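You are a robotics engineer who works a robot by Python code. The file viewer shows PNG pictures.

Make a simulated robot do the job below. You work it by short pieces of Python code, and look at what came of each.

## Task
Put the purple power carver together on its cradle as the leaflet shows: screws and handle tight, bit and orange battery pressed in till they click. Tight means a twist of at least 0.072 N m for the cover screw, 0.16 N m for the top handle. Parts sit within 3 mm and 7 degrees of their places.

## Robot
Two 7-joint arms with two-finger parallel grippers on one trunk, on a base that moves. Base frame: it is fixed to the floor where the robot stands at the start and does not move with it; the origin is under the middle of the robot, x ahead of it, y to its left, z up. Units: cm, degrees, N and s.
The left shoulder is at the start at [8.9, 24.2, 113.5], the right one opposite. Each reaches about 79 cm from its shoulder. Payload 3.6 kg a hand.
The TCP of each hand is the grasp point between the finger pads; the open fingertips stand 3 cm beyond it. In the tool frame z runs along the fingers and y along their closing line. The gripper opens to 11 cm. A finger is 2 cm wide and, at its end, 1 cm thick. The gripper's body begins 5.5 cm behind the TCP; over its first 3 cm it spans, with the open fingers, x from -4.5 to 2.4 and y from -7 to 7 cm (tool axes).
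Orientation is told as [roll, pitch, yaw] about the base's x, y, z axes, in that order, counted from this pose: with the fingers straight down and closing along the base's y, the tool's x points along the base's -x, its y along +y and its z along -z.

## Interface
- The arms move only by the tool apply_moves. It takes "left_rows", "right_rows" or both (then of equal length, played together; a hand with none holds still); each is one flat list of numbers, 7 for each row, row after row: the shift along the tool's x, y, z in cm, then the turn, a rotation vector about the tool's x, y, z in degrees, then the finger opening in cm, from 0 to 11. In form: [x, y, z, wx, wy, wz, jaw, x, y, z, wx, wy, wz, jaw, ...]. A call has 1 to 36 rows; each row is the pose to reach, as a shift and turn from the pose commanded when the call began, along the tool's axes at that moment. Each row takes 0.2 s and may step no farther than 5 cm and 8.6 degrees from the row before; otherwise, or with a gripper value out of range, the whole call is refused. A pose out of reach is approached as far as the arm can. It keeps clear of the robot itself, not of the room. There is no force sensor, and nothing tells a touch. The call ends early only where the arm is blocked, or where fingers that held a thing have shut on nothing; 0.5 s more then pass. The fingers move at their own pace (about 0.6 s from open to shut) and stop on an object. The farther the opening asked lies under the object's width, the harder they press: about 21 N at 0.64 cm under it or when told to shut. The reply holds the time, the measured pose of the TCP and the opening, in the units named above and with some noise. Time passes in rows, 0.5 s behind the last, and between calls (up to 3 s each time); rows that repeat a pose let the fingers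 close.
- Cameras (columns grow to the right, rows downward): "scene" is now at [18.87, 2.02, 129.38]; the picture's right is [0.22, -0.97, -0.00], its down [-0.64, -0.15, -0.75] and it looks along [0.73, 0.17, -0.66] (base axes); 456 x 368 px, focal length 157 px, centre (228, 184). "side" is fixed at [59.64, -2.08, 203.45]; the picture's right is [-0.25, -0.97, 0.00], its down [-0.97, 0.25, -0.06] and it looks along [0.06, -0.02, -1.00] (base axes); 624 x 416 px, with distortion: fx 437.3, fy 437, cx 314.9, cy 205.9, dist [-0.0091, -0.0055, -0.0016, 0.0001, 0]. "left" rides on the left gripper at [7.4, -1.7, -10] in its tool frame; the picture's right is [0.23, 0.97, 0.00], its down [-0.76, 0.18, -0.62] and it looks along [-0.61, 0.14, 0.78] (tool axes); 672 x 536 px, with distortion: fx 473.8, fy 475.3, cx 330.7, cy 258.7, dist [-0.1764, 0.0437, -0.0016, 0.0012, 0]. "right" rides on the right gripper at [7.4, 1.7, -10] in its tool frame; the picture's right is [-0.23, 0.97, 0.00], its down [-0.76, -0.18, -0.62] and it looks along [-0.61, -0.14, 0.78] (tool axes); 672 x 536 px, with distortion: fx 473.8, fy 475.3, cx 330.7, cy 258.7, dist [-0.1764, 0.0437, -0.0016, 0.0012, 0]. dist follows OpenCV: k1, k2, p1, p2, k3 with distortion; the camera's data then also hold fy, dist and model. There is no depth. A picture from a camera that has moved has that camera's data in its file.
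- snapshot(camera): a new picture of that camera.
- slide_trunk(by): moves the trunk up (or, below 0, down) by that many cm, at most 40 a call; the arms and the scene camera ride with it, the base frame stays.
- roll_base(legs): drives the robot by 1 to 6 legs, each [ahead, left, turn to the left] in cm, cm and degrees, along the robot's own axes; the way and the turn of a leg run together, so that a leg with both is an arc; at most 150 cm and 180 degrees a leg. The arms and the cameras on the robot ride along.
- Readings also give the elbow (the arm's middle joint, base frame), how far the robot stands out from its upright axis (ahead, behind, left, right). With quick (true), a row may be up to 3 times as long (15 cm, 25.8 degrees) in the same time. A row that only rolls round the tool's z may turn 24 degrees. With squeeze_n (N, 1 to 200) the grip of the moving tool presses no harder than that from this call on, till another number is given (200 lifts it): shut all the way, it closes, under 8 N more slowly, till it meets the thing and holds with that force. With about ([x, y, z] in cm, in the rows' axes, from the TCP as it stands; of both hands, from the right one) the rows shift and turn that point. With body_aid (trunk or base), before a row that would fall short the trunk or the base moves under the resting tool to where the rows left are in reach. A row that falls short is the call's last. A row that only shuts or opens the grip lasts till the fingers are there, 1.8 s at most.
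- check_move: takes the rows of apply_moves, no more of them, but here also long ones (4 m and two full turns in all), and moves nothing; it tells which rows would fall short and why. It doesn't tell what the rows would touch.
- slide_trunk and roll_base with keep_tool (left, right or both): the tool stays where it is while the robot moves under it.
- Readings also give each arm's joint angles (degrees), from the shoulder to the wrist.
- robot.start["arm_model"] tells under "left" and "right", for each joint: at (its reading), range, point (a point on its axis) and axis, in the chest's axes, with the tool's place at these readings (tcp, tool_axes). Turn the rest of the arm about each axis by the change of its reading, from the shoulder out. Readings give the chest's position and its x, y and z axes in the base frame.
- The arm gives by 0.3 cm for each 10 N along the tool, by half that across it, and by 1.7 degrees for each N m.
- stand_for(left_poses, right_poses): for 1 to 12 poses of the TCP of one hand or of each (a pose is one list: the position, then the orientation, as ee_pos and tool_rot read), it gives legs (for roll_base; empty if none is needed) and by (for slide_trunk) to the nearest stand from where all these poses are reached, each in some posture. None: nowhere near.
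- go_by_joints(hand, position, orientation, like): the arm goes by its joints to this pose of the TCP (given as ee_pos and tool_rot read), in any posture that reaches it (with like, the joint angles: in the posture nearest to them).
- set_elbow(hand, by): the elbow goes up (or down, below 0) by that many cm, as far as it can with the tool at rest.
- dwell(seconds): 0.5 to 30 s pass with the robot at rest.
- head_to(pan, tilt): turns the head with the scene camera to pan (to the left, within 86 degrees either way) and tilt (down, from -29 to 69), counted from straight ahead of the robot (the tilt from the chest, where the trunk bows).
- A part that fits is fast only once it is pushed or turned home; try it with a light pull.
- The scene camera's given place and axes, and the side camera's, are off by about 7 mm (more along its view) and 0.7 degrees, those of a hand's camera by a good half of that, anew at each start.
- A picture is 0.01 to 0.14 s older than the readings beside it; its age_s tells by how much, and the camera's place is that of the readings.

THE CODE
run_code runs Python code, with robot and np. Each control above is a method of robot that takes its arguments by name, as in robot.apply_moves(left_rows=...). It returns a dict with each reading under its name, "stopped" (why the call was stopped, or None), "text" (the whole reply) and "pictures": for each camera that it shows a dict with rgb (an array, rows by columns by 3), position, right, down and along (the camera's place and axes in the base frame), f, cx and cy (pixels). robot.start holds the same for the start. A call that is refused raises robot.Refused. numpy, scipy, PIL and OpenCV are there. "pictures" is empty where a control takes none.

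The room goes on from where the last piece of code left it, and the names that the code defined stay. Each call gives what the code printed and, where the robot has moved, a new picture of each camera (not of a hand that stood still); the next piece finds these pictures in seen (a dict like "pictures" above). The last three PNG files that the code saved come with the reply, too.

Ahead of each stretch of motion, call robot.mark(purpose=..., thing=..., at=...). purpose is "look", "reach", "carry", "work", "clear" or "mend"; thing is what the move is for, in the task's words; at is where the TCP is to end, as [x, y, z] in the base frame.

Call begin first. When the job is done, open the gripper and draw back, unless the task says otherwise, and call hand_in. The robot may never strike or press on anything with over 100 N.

Request:
begin()

```text
The code runs in /workdir/runs/start0.
t: 0.0
left_ee_pos: [31.05, 15.91, 123.12]
left_tool_rot: [-0.1, 0.2, 0.2]
left_width: 11.02
left_joint angles: [141.1, 40.4, -74.9, 115.3, -96.9, 141.1, -146.7]
left_elbow: [27.98, 42.29, 130.41]
right_ee_pos: [39.13, -12.78, 112.55]
right_tool_rot: [-0.1, 0.1, 0.0]
right_width: 10.98
right_joint angles: [135.7, 36.7, -94.0, 115.6, -95.5, 114.1, -138.8]
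right_elbow: [31.34, -40.55, 128.34]
trunk travel left (down, up): [-25.2, 51.1]
robot x, y, heading: [-0.41, 0.31, 0.2]
stands out: [45.0, 27.0, 49.1, 46.7]
chest position: [7.09, 0.11, 113.94]
chest axes: [[0.9809, 0.0, -0.1945], [0.0, 1.0, 0.0], [0.1945, 0.0, 0.9809]]
head pan, tilt: [12.9, 41.2]
at 0 s; pictures: scene, right, left, side
```

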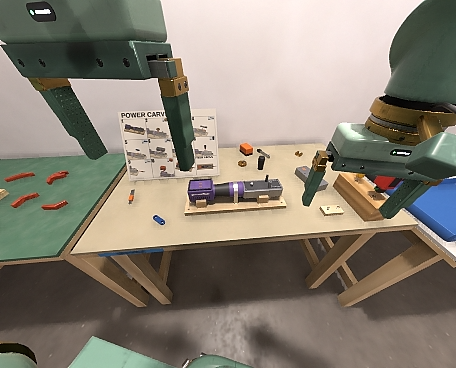

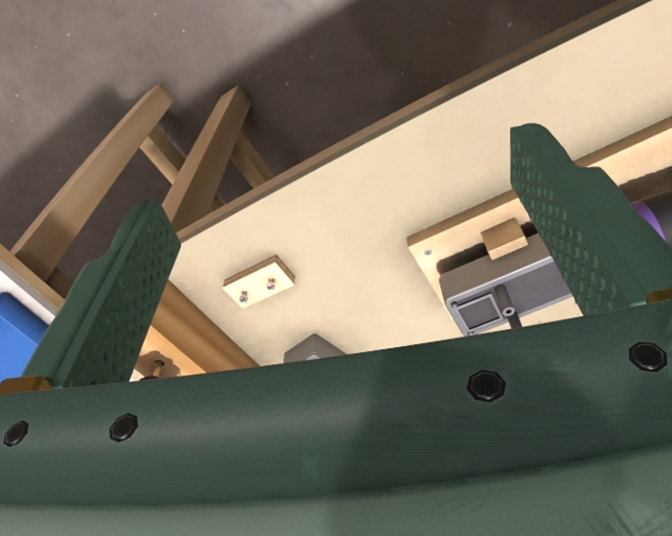

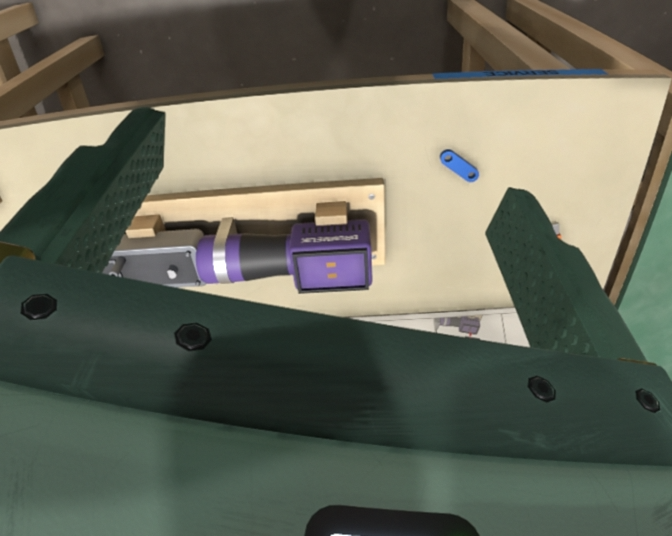

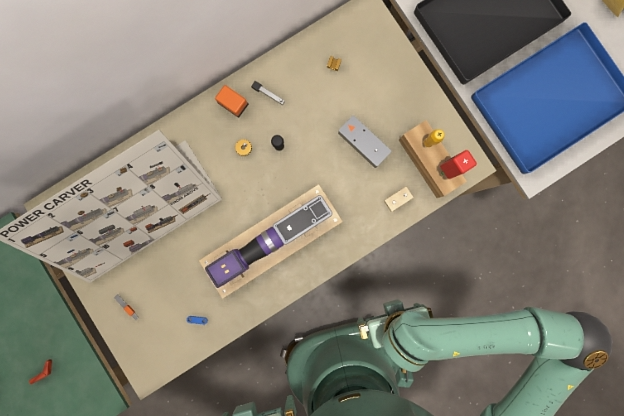

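```python
import numpy as np, cv2, os
from PIL import Image
print(robot.start.keys())
print(robot.start['arm_model'])
P=robot.start['pictures']
for k,v in P.items():
    print(k,{a:(b if a!='rgb' else b.shape) for a,b in v.items()})
def crop(p,box,s,name,interp=Image.LANCZOS):
    rgb=p['rgb'] if isinstance(p,dict) else p
    im=Image.fromarray(np.asarray(rgb).astype(np.uint8)).crop(box)
    im=im.resize((int(im.width*s),int(im.height*s)),interp); im.save(name); return im
crop(P['side'],(0,120,230,290),5,'a.png')
crop(P['scene'],(110,100,230,190),9,'b.png')
crop(P['side'],(190,40,490,310),4,'c.png')
```

```text
dict_keys(['stopped', 'text', 't', 'left_ee_pos', 'left_tool_rot', 'left_width', 'left_joint angles', 'left_elbow', 'right_ee_pos', 'right_tool_rot', 'right_width', 'right_joint angles', 'right_elbow', 'trunk travel left (down, up)', 'robot x, y, heading', 'stands out', 'chest position', 'chest axes', 'head pan, tilt', 'pictures', 'arm_model'])
{'left': {'at': [141.12, 40.42, -74.91, 115.27, -96.87, 141.13, -146.71], 'range': [[-66.0, 170.0], [-23.0, 147.0], [-147.0, 147.0], [2.0, 144.0], [-164.0, 164.0], [-164.0, 164.0], [-172.0, 172.0]], 'point': [[1.94, 17.37, 0.02], [1.94, 24.17, 0.02], [6.41, 30.24, 5.57], [17.39, 42.26, 20.41], [18.59, 34.37, 25.88], [17.96, 15.94, 32.45], [19.03, 15.93, 27.05]], 'axis': [[0.0, -1.0, 0.0], [-0.7788, 0.0, 0.6273], [-0.4775, -0.6484, -0.5929], [0.8578, -0.1981, -0.4742], [0.032, 0.9415, -0.3354], [0.3682, 0.7258, 0.5811], [-0.1936, 0.0018, 0.9811]], 'slides': [False, False, False, False, False, False, False], 'tcp': [21.64, 15.9, 13.81], 'tool_axes': [[-0.9811, -0.0023, -0.1936], [-0.0019, 1.0, -0.0022], [0.1936, -0.0018, -0.9811]]}, 'right': {'at': [135.7, 36.74, -94.0, 115.65, -95.53, 114.15, -138.84], 'range': [[-66.0, 170.0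], [-23.0, 147.0], [-147.0, 147.0], [2.0, 144.0], [-164.0, 164.0], [-164.0, 164.0], [-172.0, 172.0]], 'point': [[1.94, -17.37, 0.02], [1.94, -24.17, 0.02], [7.17, -29.77, 5.39], [20.75, -40.51, 19.02], [24.45, -32.04, 21.87], [27.95, -12.86, 23.69], [29.01, -12.86, 18.29]], 'axis': [[0.0, -1.0, 0.0], [0.7161, 0.0, -0.698], [0.5594, -0.5982, 0.5738], [-0.6852, 0.0558, 0.7262], [0.1784, 0.9796, 0.093], [-0.4622, 0.6519, -0.6012], [0.194, 0.0, -0.981]], 'slides': [False, False, False, False, False, False, False], 'tcp': [31.63, -12.86, 5.05], 'tool_axes': [[-0.981, -0.0002, -0.194], [-0.0002, 1.0, 0.0], [0.194, 0.0, -0.981]]}}
scene {'position': array([ 18.87,   2.02, 129.38]), 'right': array([ 2.236e-01, -9.747e-01, -1.000e-04]), 'down': array([-0.6428, -0.1474, -0.7518]), 'along': array([ 0.7327,  0.1682, -0.6594]), 'f': 156.7, 'cx': 228.0, 'cy': 184.0, 'age_s': 0.049, 'rgb': (368, 456, 3)}
right {'position': array([ 31.81, -11.2 , 122.65]), 'right': array([ 2.272e-01,  9.739e-01, -9.000e-04]), 'down': array([ 0.7624, -0.1772,  0.6225]), 'along': array([ 0.606 , -0.1422, -0.7827]), 'f': 473.8, 'cx': 330.7, 'cy': 258.7, 'fy': 475.3, 'dist': array([-0.1764,  0.0437, -0.0016,  0.0012,  0.    ]), 'model': 'radial', 'age_s': 0.036, 'rgb': (536, 672, 3)}
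left {'position': array([ 23.73,  14.28, 133.25]), 'right': array([-2.296e-01,  9.733e-01, -7.000e-04]), 'down': array([0.7624, 0.1803, 0.6215]), 'along': array([ 0.605 ,  0.1421, -0.7834]), 'f': 473.8, 'cx': 330.7, 'cy': 258.7, 'fy': 475.3, 'dist': array([-0.1764,  0.0437, -0.0016,  0.0012,  0.    ]), 'model': 'radial', 'age_s': 0.045, 'rgb': (536, 672, 3)}
side {'position': array([ 59.64,  -2.08, 203.45]), 'right': array([-0.2485, -0.9686,  0.    ]), 'down': array([-0.9668,  0.2481, -0.0612]), 'along': array([ 0.0593, -0.0152, -0.9981]), 'f': 437.3, 'cx': 314.9, 'cy': 205.9, 'fy': 437.0, 'dist': array([-0.0091, -0.0055, -0.0016,  0.0001,  0.    ]), 'model': 'radial', 'age_s': 0.099, 'rgb': (416, 624, 3)}
at 0 s; pictures: a.png, b.png, c.png
```

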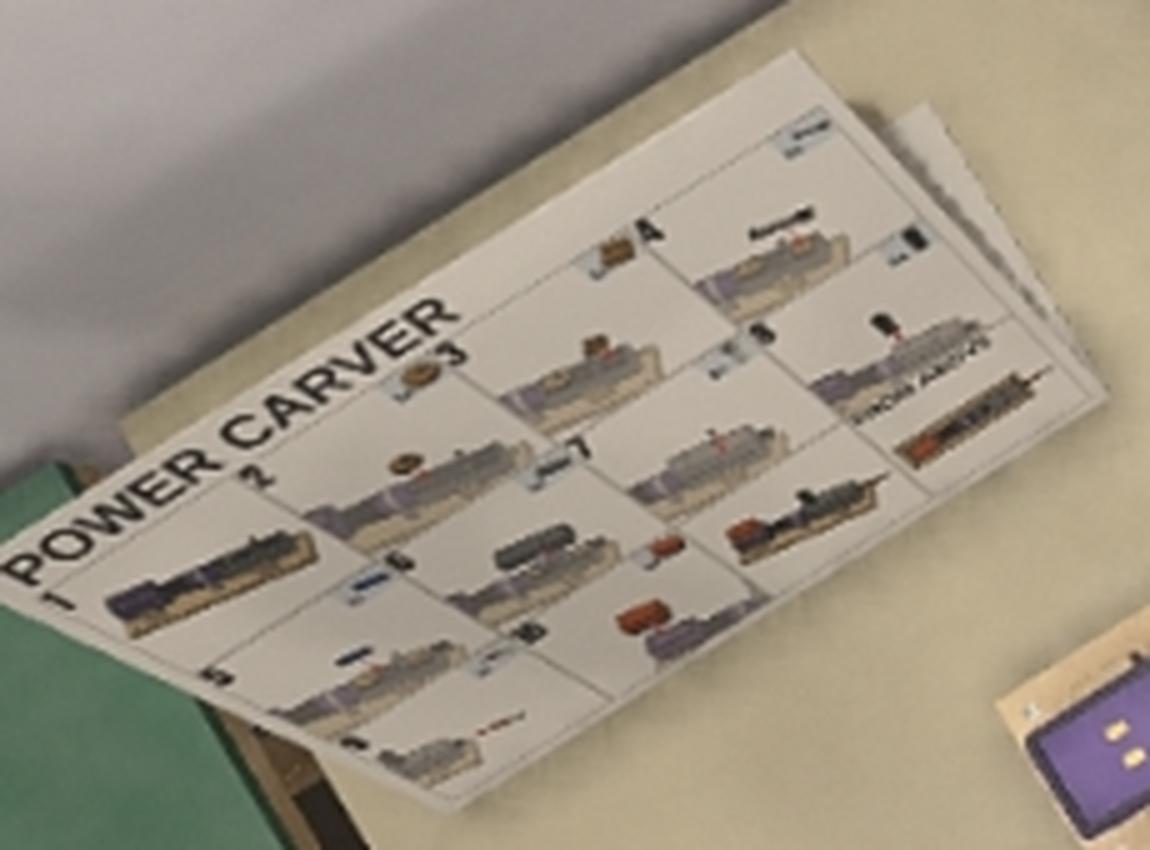

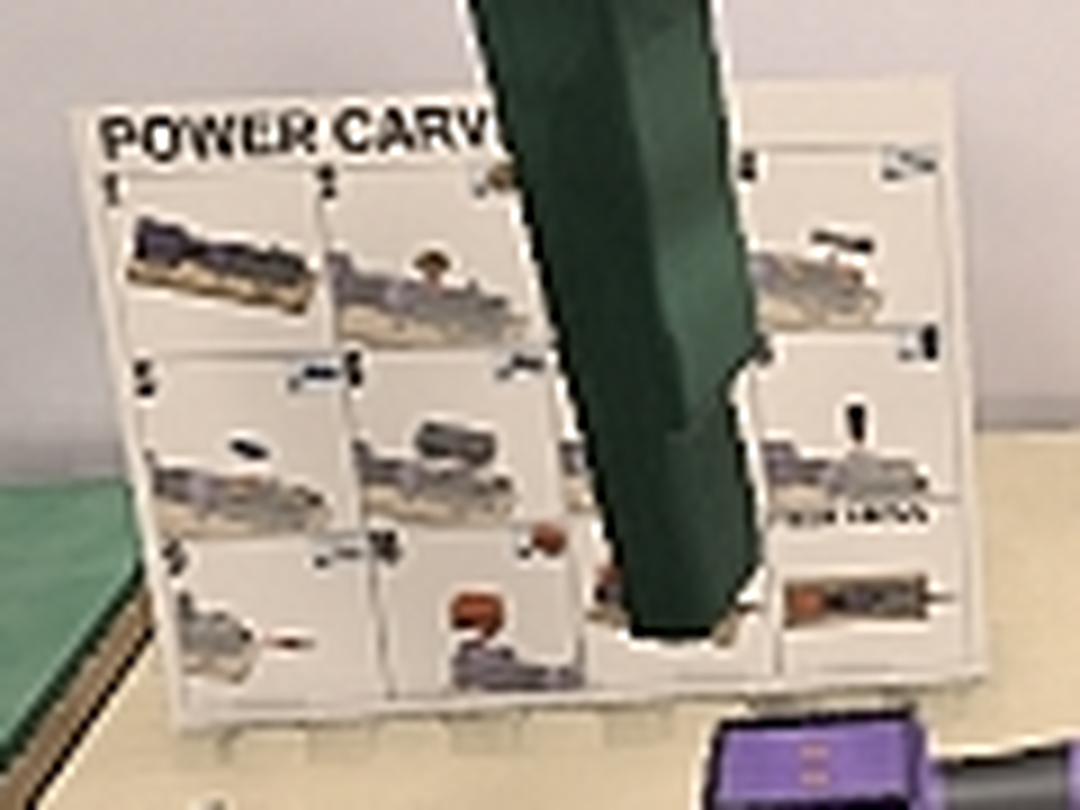

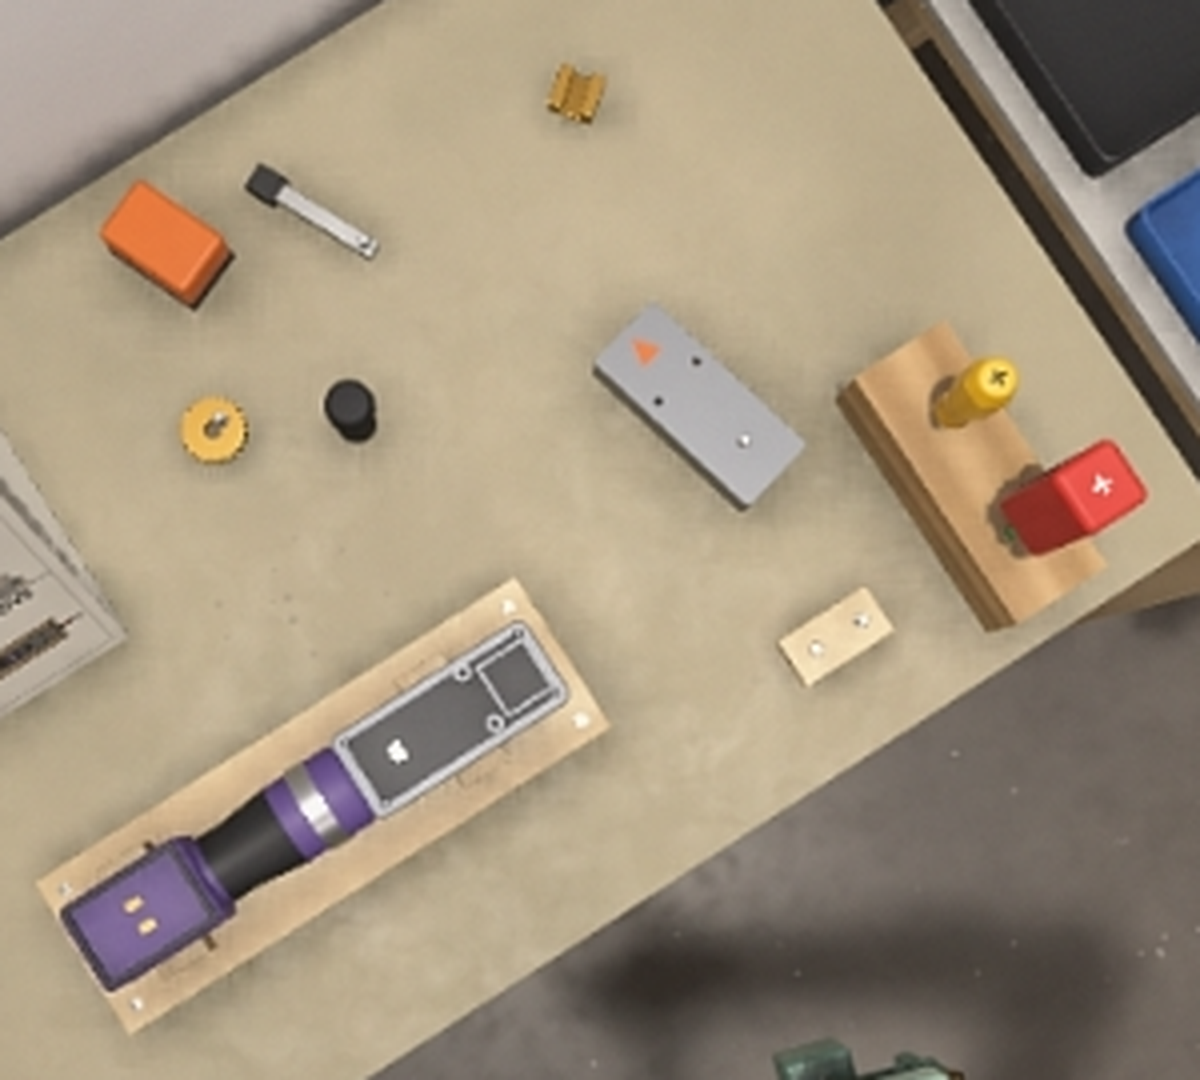

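```python
from scipy.spatial.transform import Rotation as Rot
import pickle, time
def KD(p):
    K=np.array([[p['f'],0,p['cx']],[0,p.get('fy',p['f']),p['cy']],[0,0,1.]])
    return K,np.array(p.get('dist',np.zeros(5)),float)
def Rc(p):
    M=np.array([p['right'],p['down'],p['along']],float)
    U,S,Vt=np.linalg.svd(M); return U@Vt
def ray(p,uv):
    K,D=KD(p)
    n=cv2.undistortPointsIter(np.array(uv,float).reshape(-1,1,2),K,D,None,None,(3,100,1e-10)).reshape(2) if hasattr(cv2,'undistortPointsIter') else cv2.undistortPoints(np.array(uv,float).reshape(-1,1,2),K,D).reshape(2)
    d=Rc(p).T@np.array([n[0],n[1],1.]); return d/np.linalg.norm(d)
def proj(p,X):
    X=np.array(X,float); sh=X.shape[:-1]
    c=(X.reshape(-1,3)-p['position'])@Rc(p).T
    K,D=KD(p); x=c[:,0]/c[:,2]; y=c[:,1]/c[:,2]; r2=x*x+y*y
    g=1+D[0]*r2+D[1]*r2*r2+D[4]*r2**3
    xd=x*g+2*D[2]*x*y+D[3]*(r2+2*x*x); yd=y*g+D[2]*(r2+2*y*y)+2*D[3]*x*y
    return np.stack([K[0,0]*xd+K[0,2],K[1,1]*yd+K[1,2]],-1).reshape(sh+(2,))
def onz(p,uv,z):
    d=ray(p,uv); return p['position']+d*(z-p['position'][2])/d[2]
def tri(obs):
    A=np.zeros((3,3));b=np.zeros(3)
    for p,uv in obs:
        d=ray(p,uv);M=np.eye(3)-np.outer(d,d);A+=M;b+=M@p['position']
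    X=np.linalg.solve(A,b)
    return X,[np.round(proj(p,X)-uv,1) for p,uv in obs]
def avg(cam,n=6):
    ps=[robot.snapshot(camera=cam)['pictures'][cam] for i in range(n)]
    p=dict(ps[0]); p['rgb']=np.mean([q['rgb'].astype(float) for q in ps],0)
    for k in ['position','right','down','along']: p[k]=np.mean([q[k] for q in ps],0)
    return p
np.set_printoptions(precision=3,suppress=True,linewidth=160)
t0=time.time()
r=robot.snapshot(camera='side'); print(r['text'],r.keys()); print(time.time()-t0)
S0={c:avg(c,8) for c in ['side','scene','left','right']}
print(time.time()-t0)
crop(S0['side'],(0,0,624,416),2.5,'a.png')
crop(S0['left'],(90,120,590,350),3,'b.png')
crop(S0['right'],(200,170,672,380),3,'c.png')
```

```text
taken dict_keys(['stopped', 'text', 'taken', 'pictures'])
0.5781066417694092
12.604778528213501
at 0 s; pictures: a.png, b.png, c.png
```

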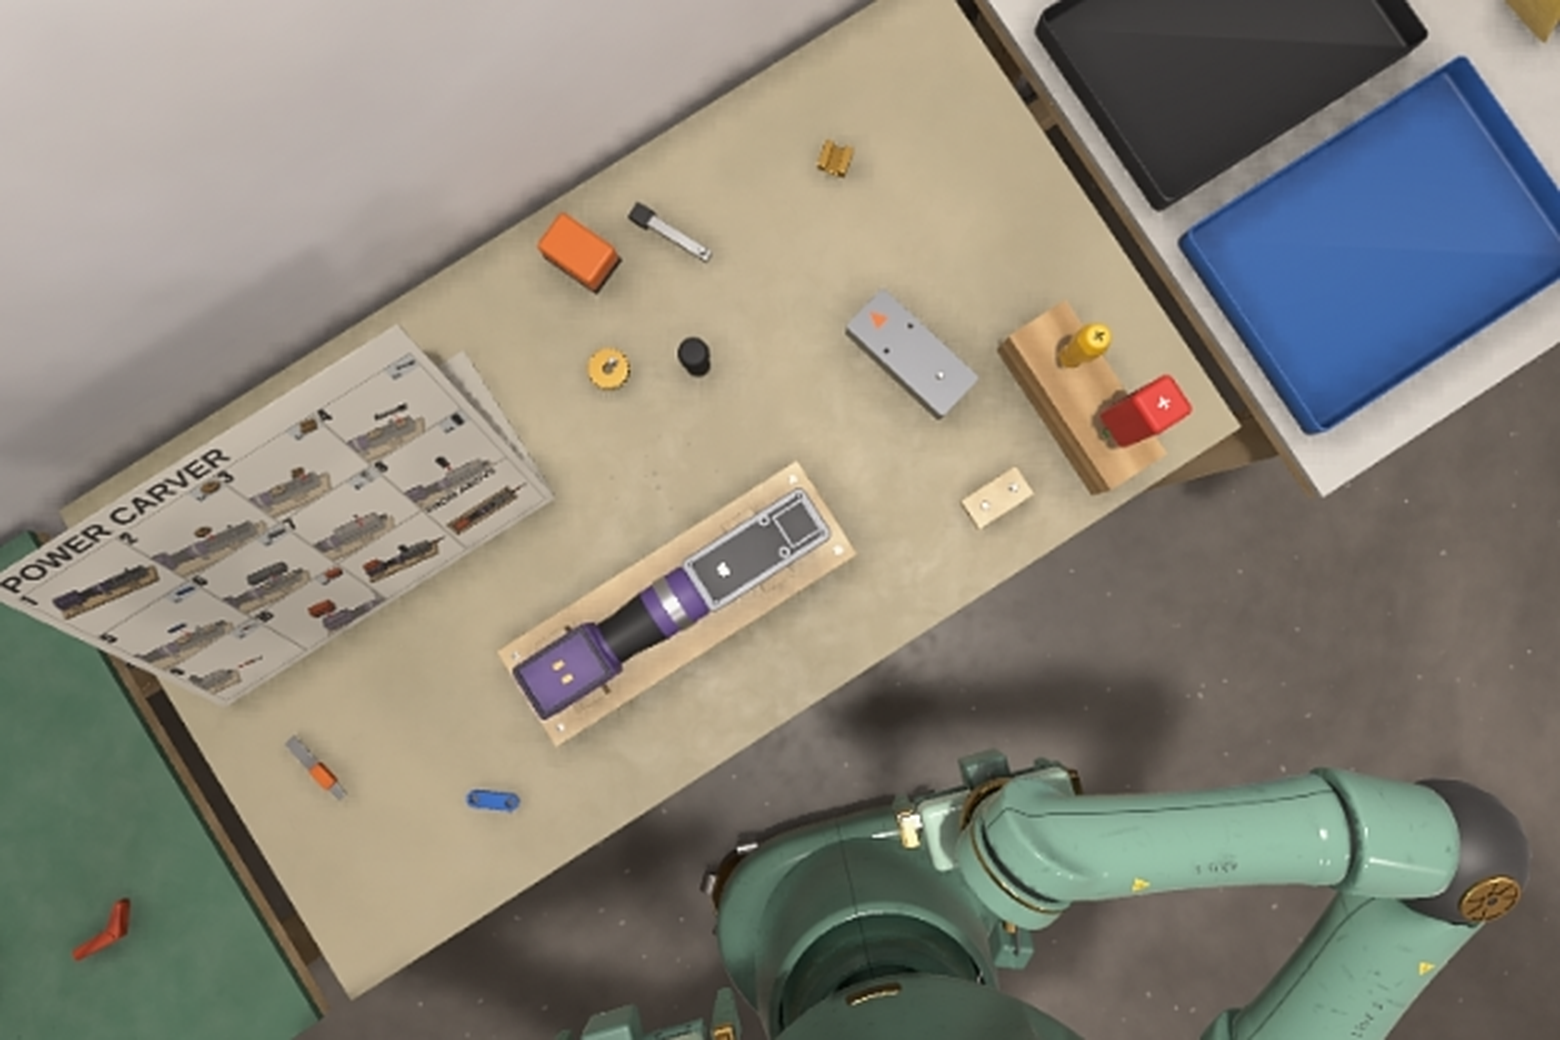

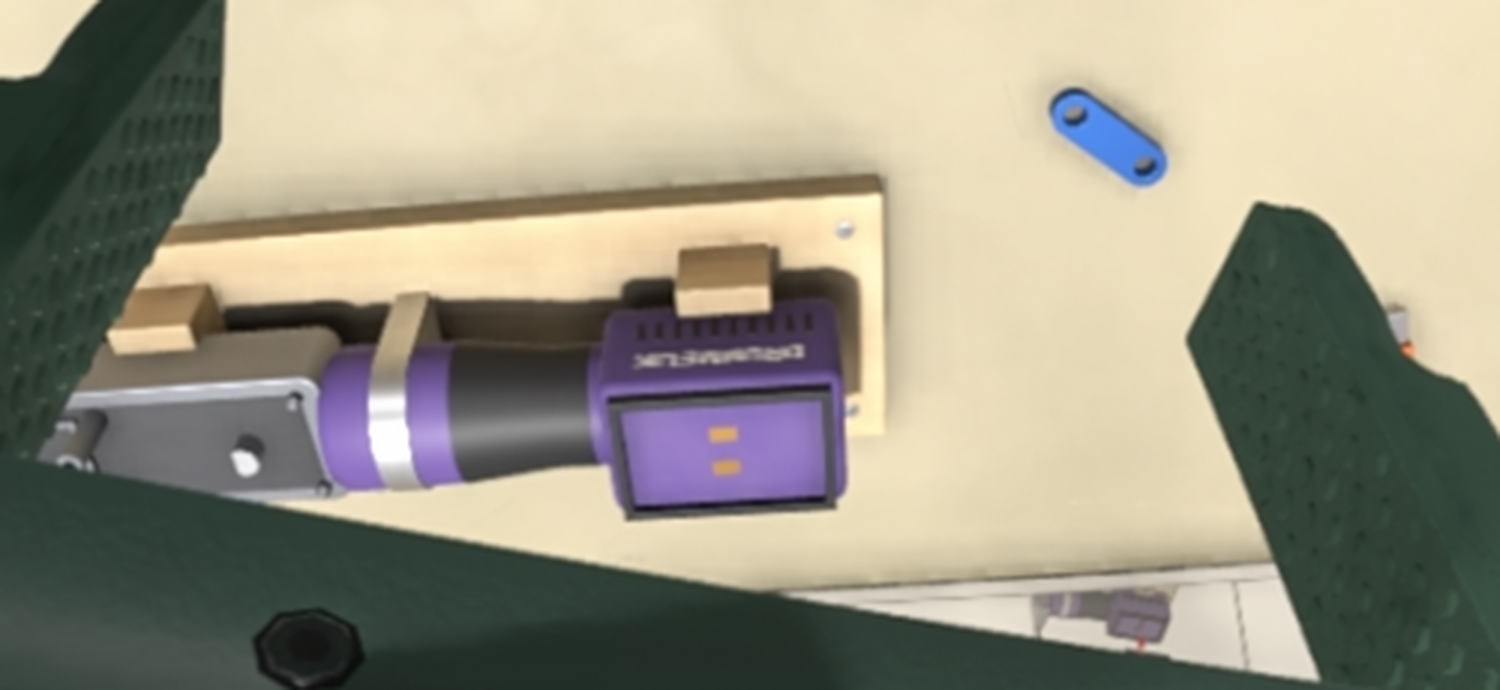

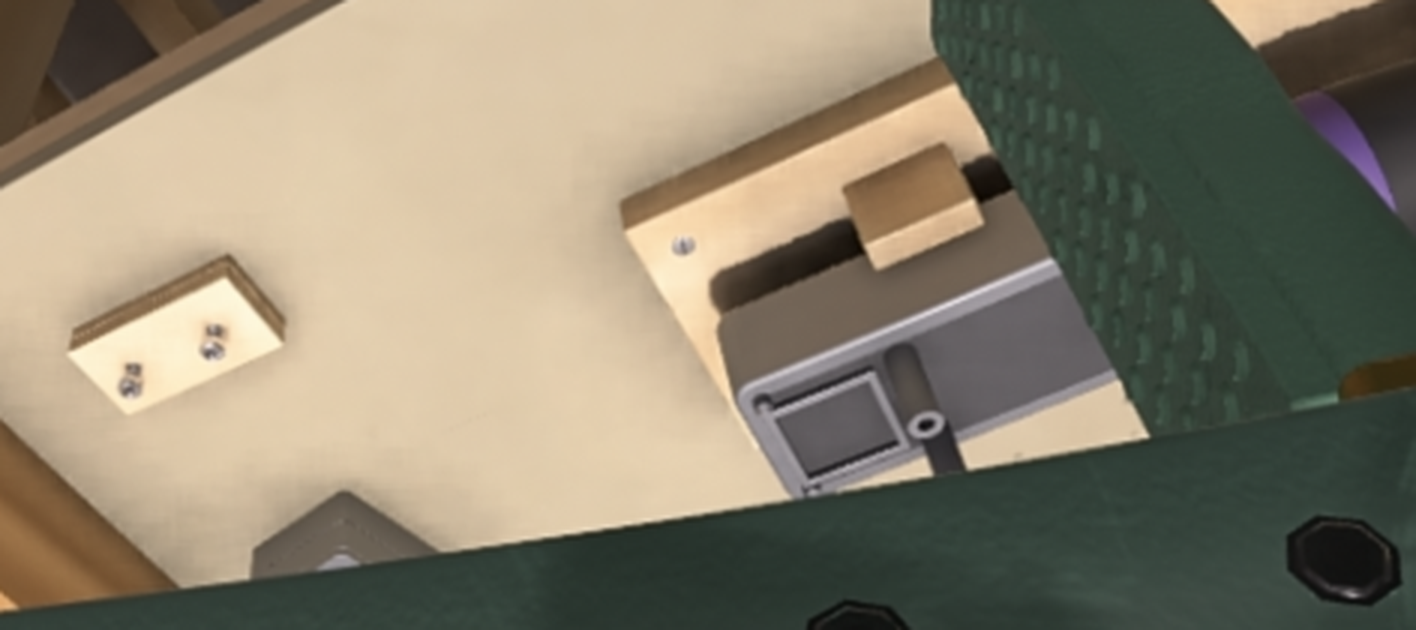

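```python
sd,sc,L,R_=S0['side'],S0['scene'],S0['left'],S0['right']
def s25(x,y): return (x/2.5-.5,y/2.5-.5)
def cc(x,y,x0,y0,s): return (x0+x/s-.5,y0+y/s-.5)
print('link',tri([(sd,s25(494,800)),(L,cc(1108,139,90,120,3))]))
print('cradle screw near-left',tri([(sd,s25(560,727)),(L,cc(845,229,90,120,3))]))
print('post',tri([(sd,s25(723,569)),(L,cc(245,460,90,120,3))]))
print('cradle screw near-right',tri([(sd,s25(838,550)),(R_,cc(683,245,200,170,3))]))
print('boss',tri([(sd,s25(785,551)),(R_,cc(927,424,200,170,3))]))
print('screw',tri([(sd,s25(985,505)),(R_,cc(212,349,200,170,3))]))
print('screw2',tri([(sd,s25(1014,488)),(R_,cc(130,386,200,170,3))]))
print('table corner',tri([(sd,s25(352,997)),(L,(668,79)),(sc,(71,254))]))
crop(sc,(100,120,420,260),5,'a.png')
```

```text
link (array([44.847, 34.523, 84.151]), [array([-0.,  0.]), array([-0.1, -0. ])])
cradle screw near-left (array([50.745, 25.545, 84.934]), [array([ 0.1, -0. ]), array([0.1, 0. ])])
post (array([62.679,  4.021, 91.195]), [array([0.2, 0. ]), array([0.4, 0.2])])
cradle screw near-right (array([61.775, -8.257, 85.528]), [array([ 0.4, -0.2]), array([ 1.2, -0.4])])
boss (array([62.843, -2.622, 94.257]), [array([ 0.3, -0.2]), array([ 1. , -0.4])])
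screw (array([ 62.488, -24.809,  85.736]), [array([ 0.3, -0. ]), array([ 0.9, -0.1])])
screw2 (array([ 63.492, -28.271,  85.775]), [array([0.2, 0. ]), array([ 0.5, -0. ])])
table corner (array([28.611, 54.46 , 82.484]), [array([ 1.2, -3.3]), array([-5.7, -0.8]), array([-6.5,  1.1])])
at 0 s; pictures: a.png
```

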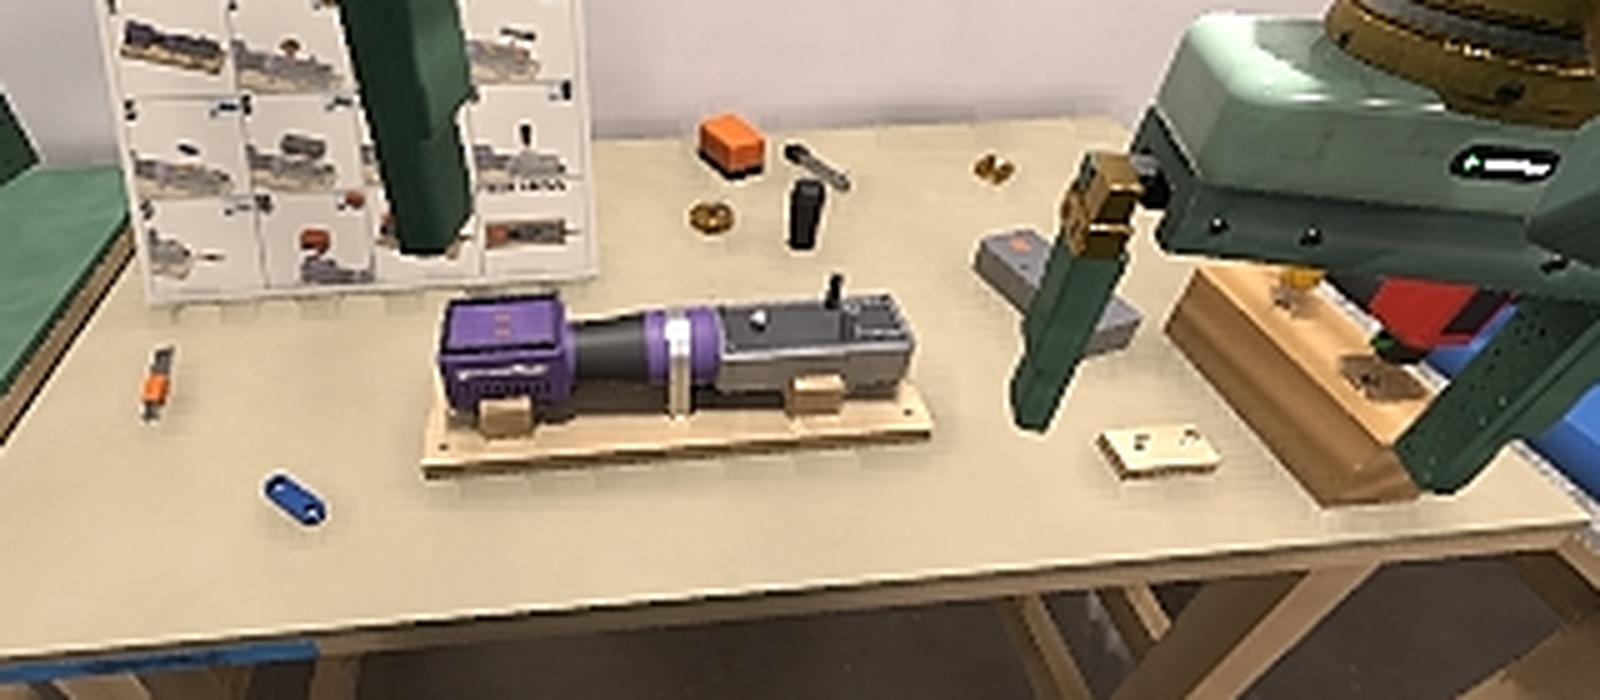

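```python
ZT=83.7
pts={'tableFL':(352,997,ZT),'tableFR':(1240,427,ZT),'tableBL':(62,512,ZT),'gear':(609,369,ZT+1),'guide':(835,159,ZT+1),'ramhead':(641,215,ZT+1),'ramtail':(707,256,ZT+1),
'batt':(577,248,ZT+4),'handle':(693,354,ZT+6),'cover':(912,352,ZT+3),'coverarrow':(879,320,ZT+3),'link':(494,800,ZT+.5),'bit':(323,776,ZT+1),'bitblade':(294,740,ZT+.5),'bittang':(341,797,ZT+.5),'screw1':(985,505,ZT+2),'screw2':(1014,488,ZT+2),
'leafBL':(225,705,ZT),'leafBR':(553,497,ZT)}
for k,(x,y,z) in pts.items(): print(k,onz(sd,s25(x,y),z))
print('leaf TR',tri([(sd,s25(399,325)),(sc,cc(950,75,110,100,9))]))
print('leaf BR',tri([(sd,s25(553,497)),(sc,cc(990,678,110,100,9))]))
print('leaf BL',tri([(sd,s25(225,705)),(sc,cc(178,730,110,100,9))]))
src=np.float32([cc(-20,560,0,120,5),cc(795,48,0,120,5),cc(1108,395,0,120,5),cc(450,812,0,120,5)])
dst=np.float32([[0,0],[1500,0],[1500,1200],[0,1200]])
H=cv2.getPerspectiveTransform(src,dst)
w=cv2.warpPerspective(sd['rgb'].astype(np.float32),H,(1500,1200),flags=cv2.INTER_LANCZOS4)
Image.fromarray(np.clip(w*1.3,0,255).astype(np.uint8)).save('a.png')
```

```text
tableFL [28.165 54.411 83.7  ]
tableFR [ 63.873 -54.647  83.7  ]
tableBL [87.024 73.663 83.7  ]
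gear [87.246 11.173 84.7  ]
guide [103.89  -18.763  84.7  ]
ramhead [103.093   3.63   84.7  ]
ramtail [96.798 -2.322 84.7  ]
batt [100.194  11.036  87.7  ]
handle [85.435  1.673 89.7  ]
cover [ 80.45  -21.184  86.7  ]
coverarrow [ 84.722 -18.619  86.7  ]
link [44.856 34.494 84.2  ]
bit [51.93  51.619 84.7  ]
bitblade [56.432 54.027 84.2  ]
bittang [49.231 50.463 84.2  ]
screw1 [ 62.508 -24.724  85.7  ]
screw2 [ 63.507 -28.239  85.7  ]
leafBL [61.959 60.743 83.7  ]
leafBR [75.205 20.649 83.7  ]
leaf TR (array([ 90.026,  24.787, 109.075]), [array([ 2.4, -1. ]), array([-1.2, -0.3])])
leaf BR (array([75.329, 19.905, 83.574]), [array([ 2.6, -1.1]), array([-1.6, -0.3])])
leaf BL (array([62.565, 60.237, 82.76 ]), [array([ 3.1, -3. ]), array([-2.7, -0.1])])
at 0 s; pictures: a.png
```

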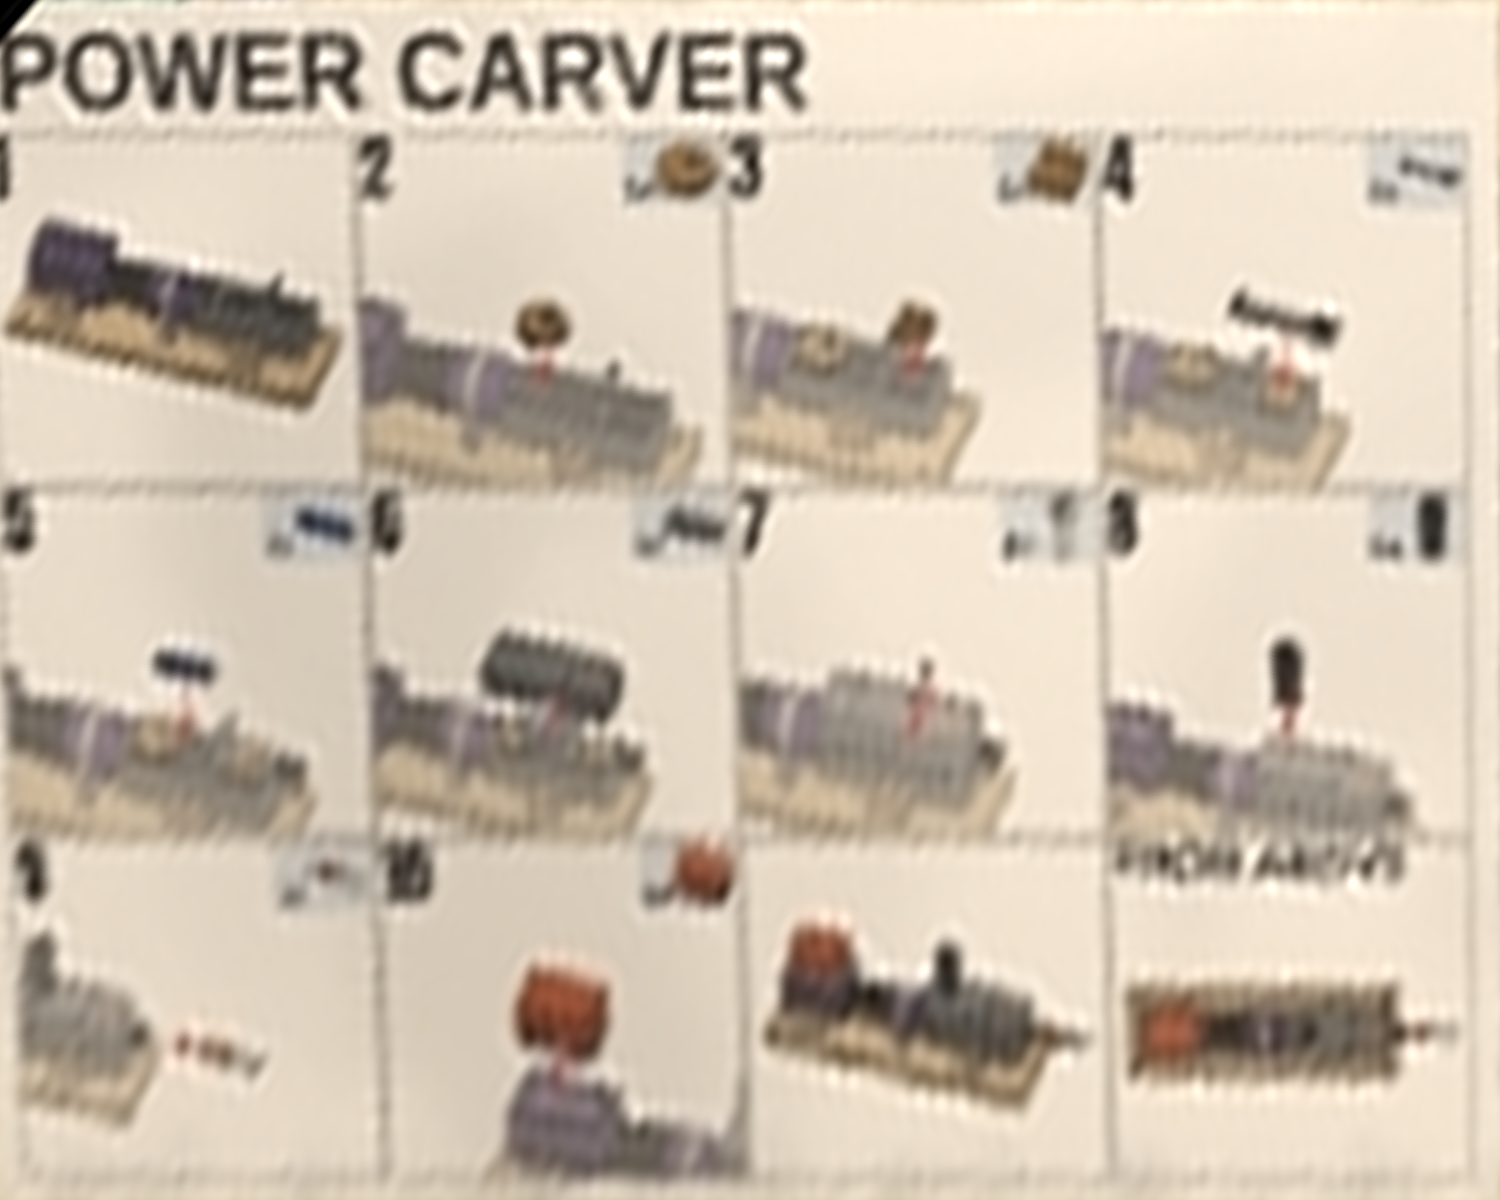

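```python
YAW=18.13
eu=np.array([np.cos(np.radians(YAW)),np.sin(np.radians(YAW)),0]); ev=np.array([-eu[1],eu[0],0]); ez=np.array([0,0,1.])
def W(u,v,z): return u*eu+v*ev+z*ez
def T(X): X=np.array(X); return np.array([X@eu,X@ev,X@ez]).T
for nm,pp in dict(gear=W(86.4,-16.5,87),guide=W(92.9,-50.1,87),ram=W(95.2,-30.6,87),batt=W(98.7,-20.7,88)).items():
    r=robot.stand_for(right_poses=[list(pp)+[0,0,YAW]]); print(nm,'R',r['text'])
    r=robot.stand_for(left_poses=[list(pp)+[0,0,YAW]]); print(nm,'L',r['text'])
r=robot.stand_for(right_poses=[list(p)+[0,0,YAW] for p in [W(86.4,-16.5,87),W(92.9,-50.1,87),W(95.2,-30.6,87),W(60.8,-15.7,95),W(52,-43,88)]],left_poses=[list(p)+[0,0,YAW] for p in [W(98.7,-20.7,88),W(53.4,18.8,87),W(65.4,32.9,87)]]); print(r['text'])
crop(sc,(0,0,456,368),3,'a.png')
```

```text
gear R legs: [[22.5, 15.0, 0.0], [0.0, 0.0, 30.0]]
by: 0.0
gear L legs: [[22.5, -7.5, 0.0], [0.0, 0.0, -15.0]]
by: -10.0
guide R legs: [[30.0, -15.0, 0.0], [0.0, 0.0, 60.0]]
by: 0.0
guide L legs: [[37.5, -30.0, 0.0], [0.0, 0.0, -30.0]]
by: 0.0
ram R legs: [[30.0, 0.0, 0.0], [0.0, 0.0, 60.0]]
by: 0.0
ram L legs: [[37.5, -22.5, 0.0], [0.0, 0.0, -15.0]]
by: 0.0
batt R legs: [[30.0, 0.0, 0.0], [0.0, 0.0, 60.0]]
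by: 0.0
batt L legs: [[37.5, -22.5, 0.0], [0.0, 0.0, -30.0]]
by: 0.0
legs: None
by: None
at 0 s; pictures: scene, side, a.png
```

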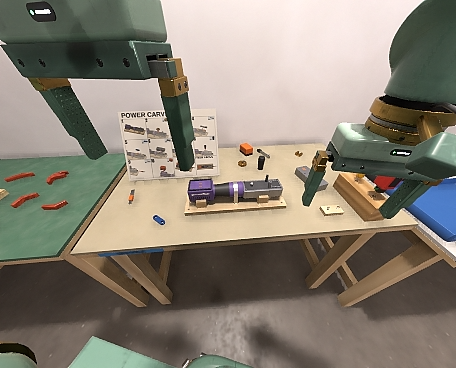

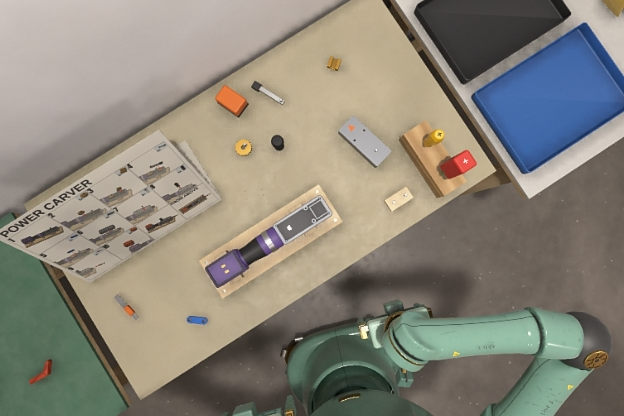

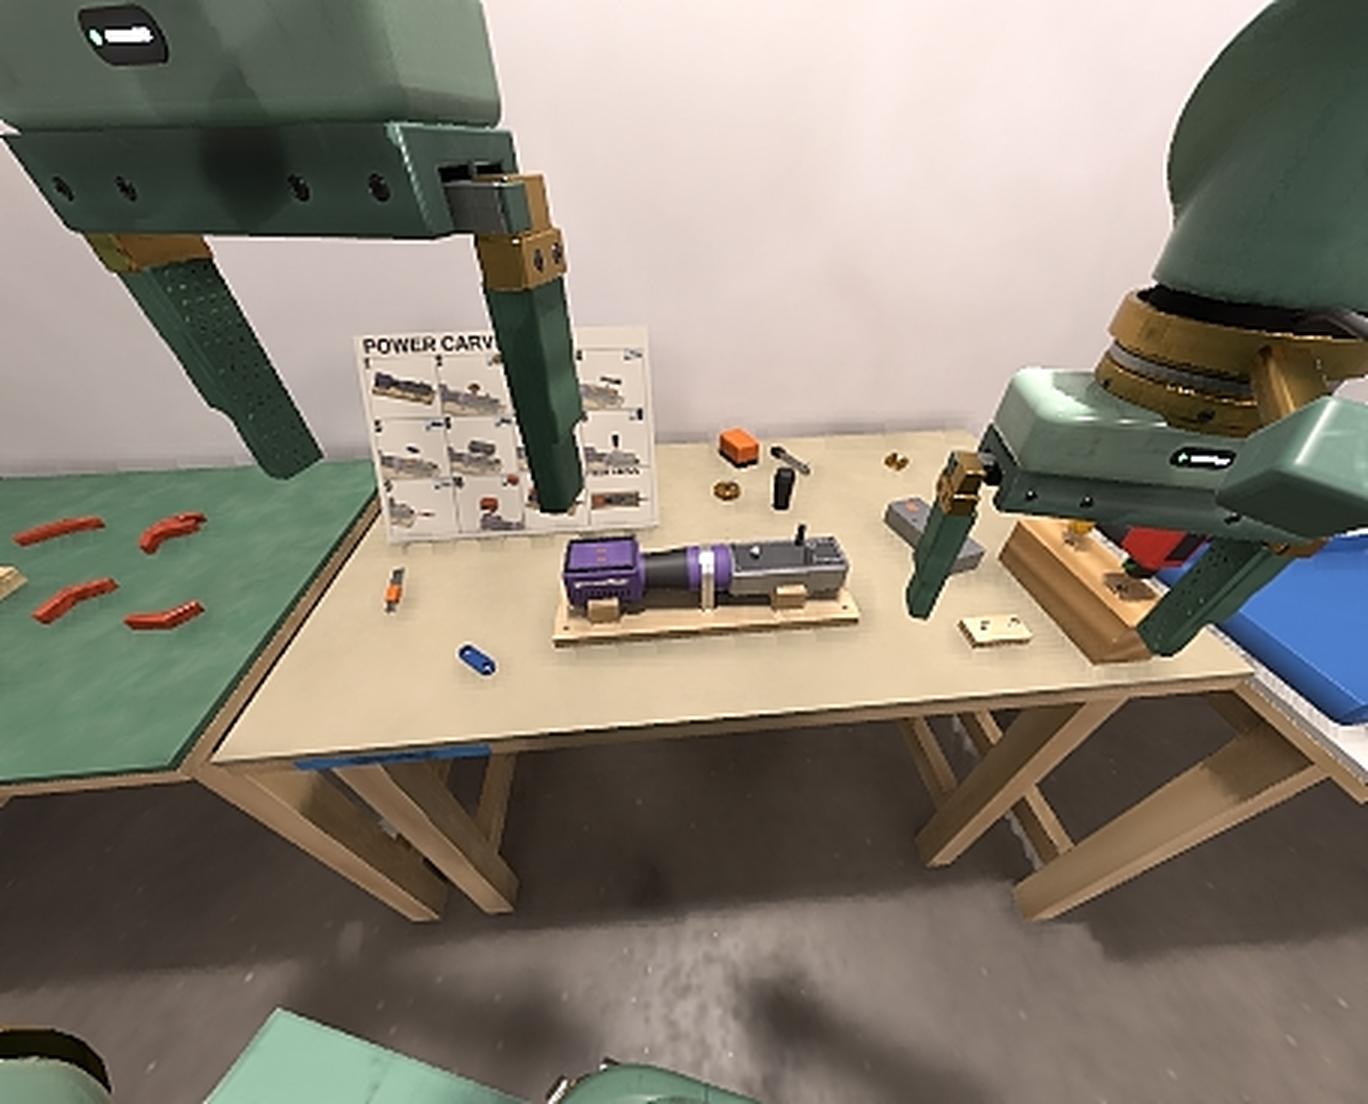

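```python
for u in [100,105,110,115,120,130]:
    r=robot.stand_for(right_poses=[list(W(u,-30,100))+[0,-30,YAW]])
    print(u,r['legs'],r['by'], None if not r['legs'] else T([r['legs'][0][0],r['legs'][0][1],0]))
for u in [70,75,80,85,90,95]:
    r=robot.stand_for(right_poses=[list(W(u,-54,88))+[0,0,YAW]],left_poses=[list(W(u,-12,88))+[0,0,YAW]])
    print(u,r['legs'],r['by'], None if not r['legs'] else T([r['legs'][0][0],r['legs'][0][1],0]))
r=robot.check_move(right_rows=[-30,0,24,0,0,0,11]); print(r['text'])
r=robot.check_move(right_rows=[-27,-10,24,0,0,0,11]); print(r['text'])
r=robot.check_move(right_rows=[-34,-10,24,0,0,0,11]); print(r['text'],r)
```

```text
100 [[30.0, 0.0, 0.0], [0.0, 0.0, 30.0]] 0.0 [28.511 -9.335  0.   ]
105 [[30.0, 0.0, 0.0], [0.0, 0.0, 60.0]] 0.0 [28.511 -9.335  0.   ]
110 [[37.5, -7.5, 0.0], [0.0, 0.0, 60.0]] 10.0 [ 33.304 -18.797   0.   ]
115 [[37.5, -7.5, 0.0], [0.0, 0.0, 90.0]] 10.0 [ 33.304 -18.797   0.   ]
120 [[37.5, -7.5, 0.0], [0.0, 0.0, 90.0]] 10.0 [ 33.304 -18.797   0.   ]
130 None None None
70 [[22.5, -7.5, 0.0]] -10.0 [ 19.049 -14.129   0.   ]
75 [[22.5, -7.5, 0.0], [0.0, 0.0, 15.0]] -10.0 [ 19.049 -14.129   0.   ]
80 [[30.0, -7.5, 0.0], [0.0, 0.0, 15.0]] 0.0 [ 26.177 -16.463   0.   ]
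85 [[37.5, -22.5, 0.0], [0.0, 0.0, 15.0]] 0.0 [ 28.637 -33.052   0.   ]
90 [[45.0, -22.5, 0.0], [0.0, 0.0, 15.0]] 10.0 [ 35.764 -35.386   0.   ]
95 None None None
right hand would fall short: row 1 (row 1: joint 7 at its end (1 is at the shoulder); short by 5.3 cm and 0.0 degrees; the last pose is in reach with the trunk moved by -15.0 cm; with body_aid the robot looks for a place from which the rows are in reach)
right hand would fall short: row 1 (row 1: joint 7 at its end (1 is at the shoulder); short by 4.0 cm and 0.0 degrees; another posture of the arm reaches the last pose; with body_aid the robot looks for a place from which the rows are in reach)
right hand would fall short: row 1 (row 1: joint 7 at its end (1 is at the shoulder); short by 12.9 cm and 0.0 degrees; the last pose is in reach with the trunk moved by -10.0 cm; with body_aid the robot looks for a place from which the rows are in reach) {'stopped': None, 'text': 'right hand would fall short: row 1 (row 1: joint 7 at its end (1 is at the shoulder); short by 12.9 cm and 0.0 degrees; the last pose is in reach with the trunk moved by -10.0 cm; with body_aid the robot looks for a place from which the rows are in reach)', 'right hand would fall short': 'row 1 (row 1: joint 7 at its end (1 is at the shoulder); short by 12.9 cm and 0.0 degrees; the last pose is in reach with the trunk moved by -10.0 cm; with body_aid the robot looks for a place from which the rows are in reach)', 'pictures': {}}
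at 0 s; pictures: scene, side
```

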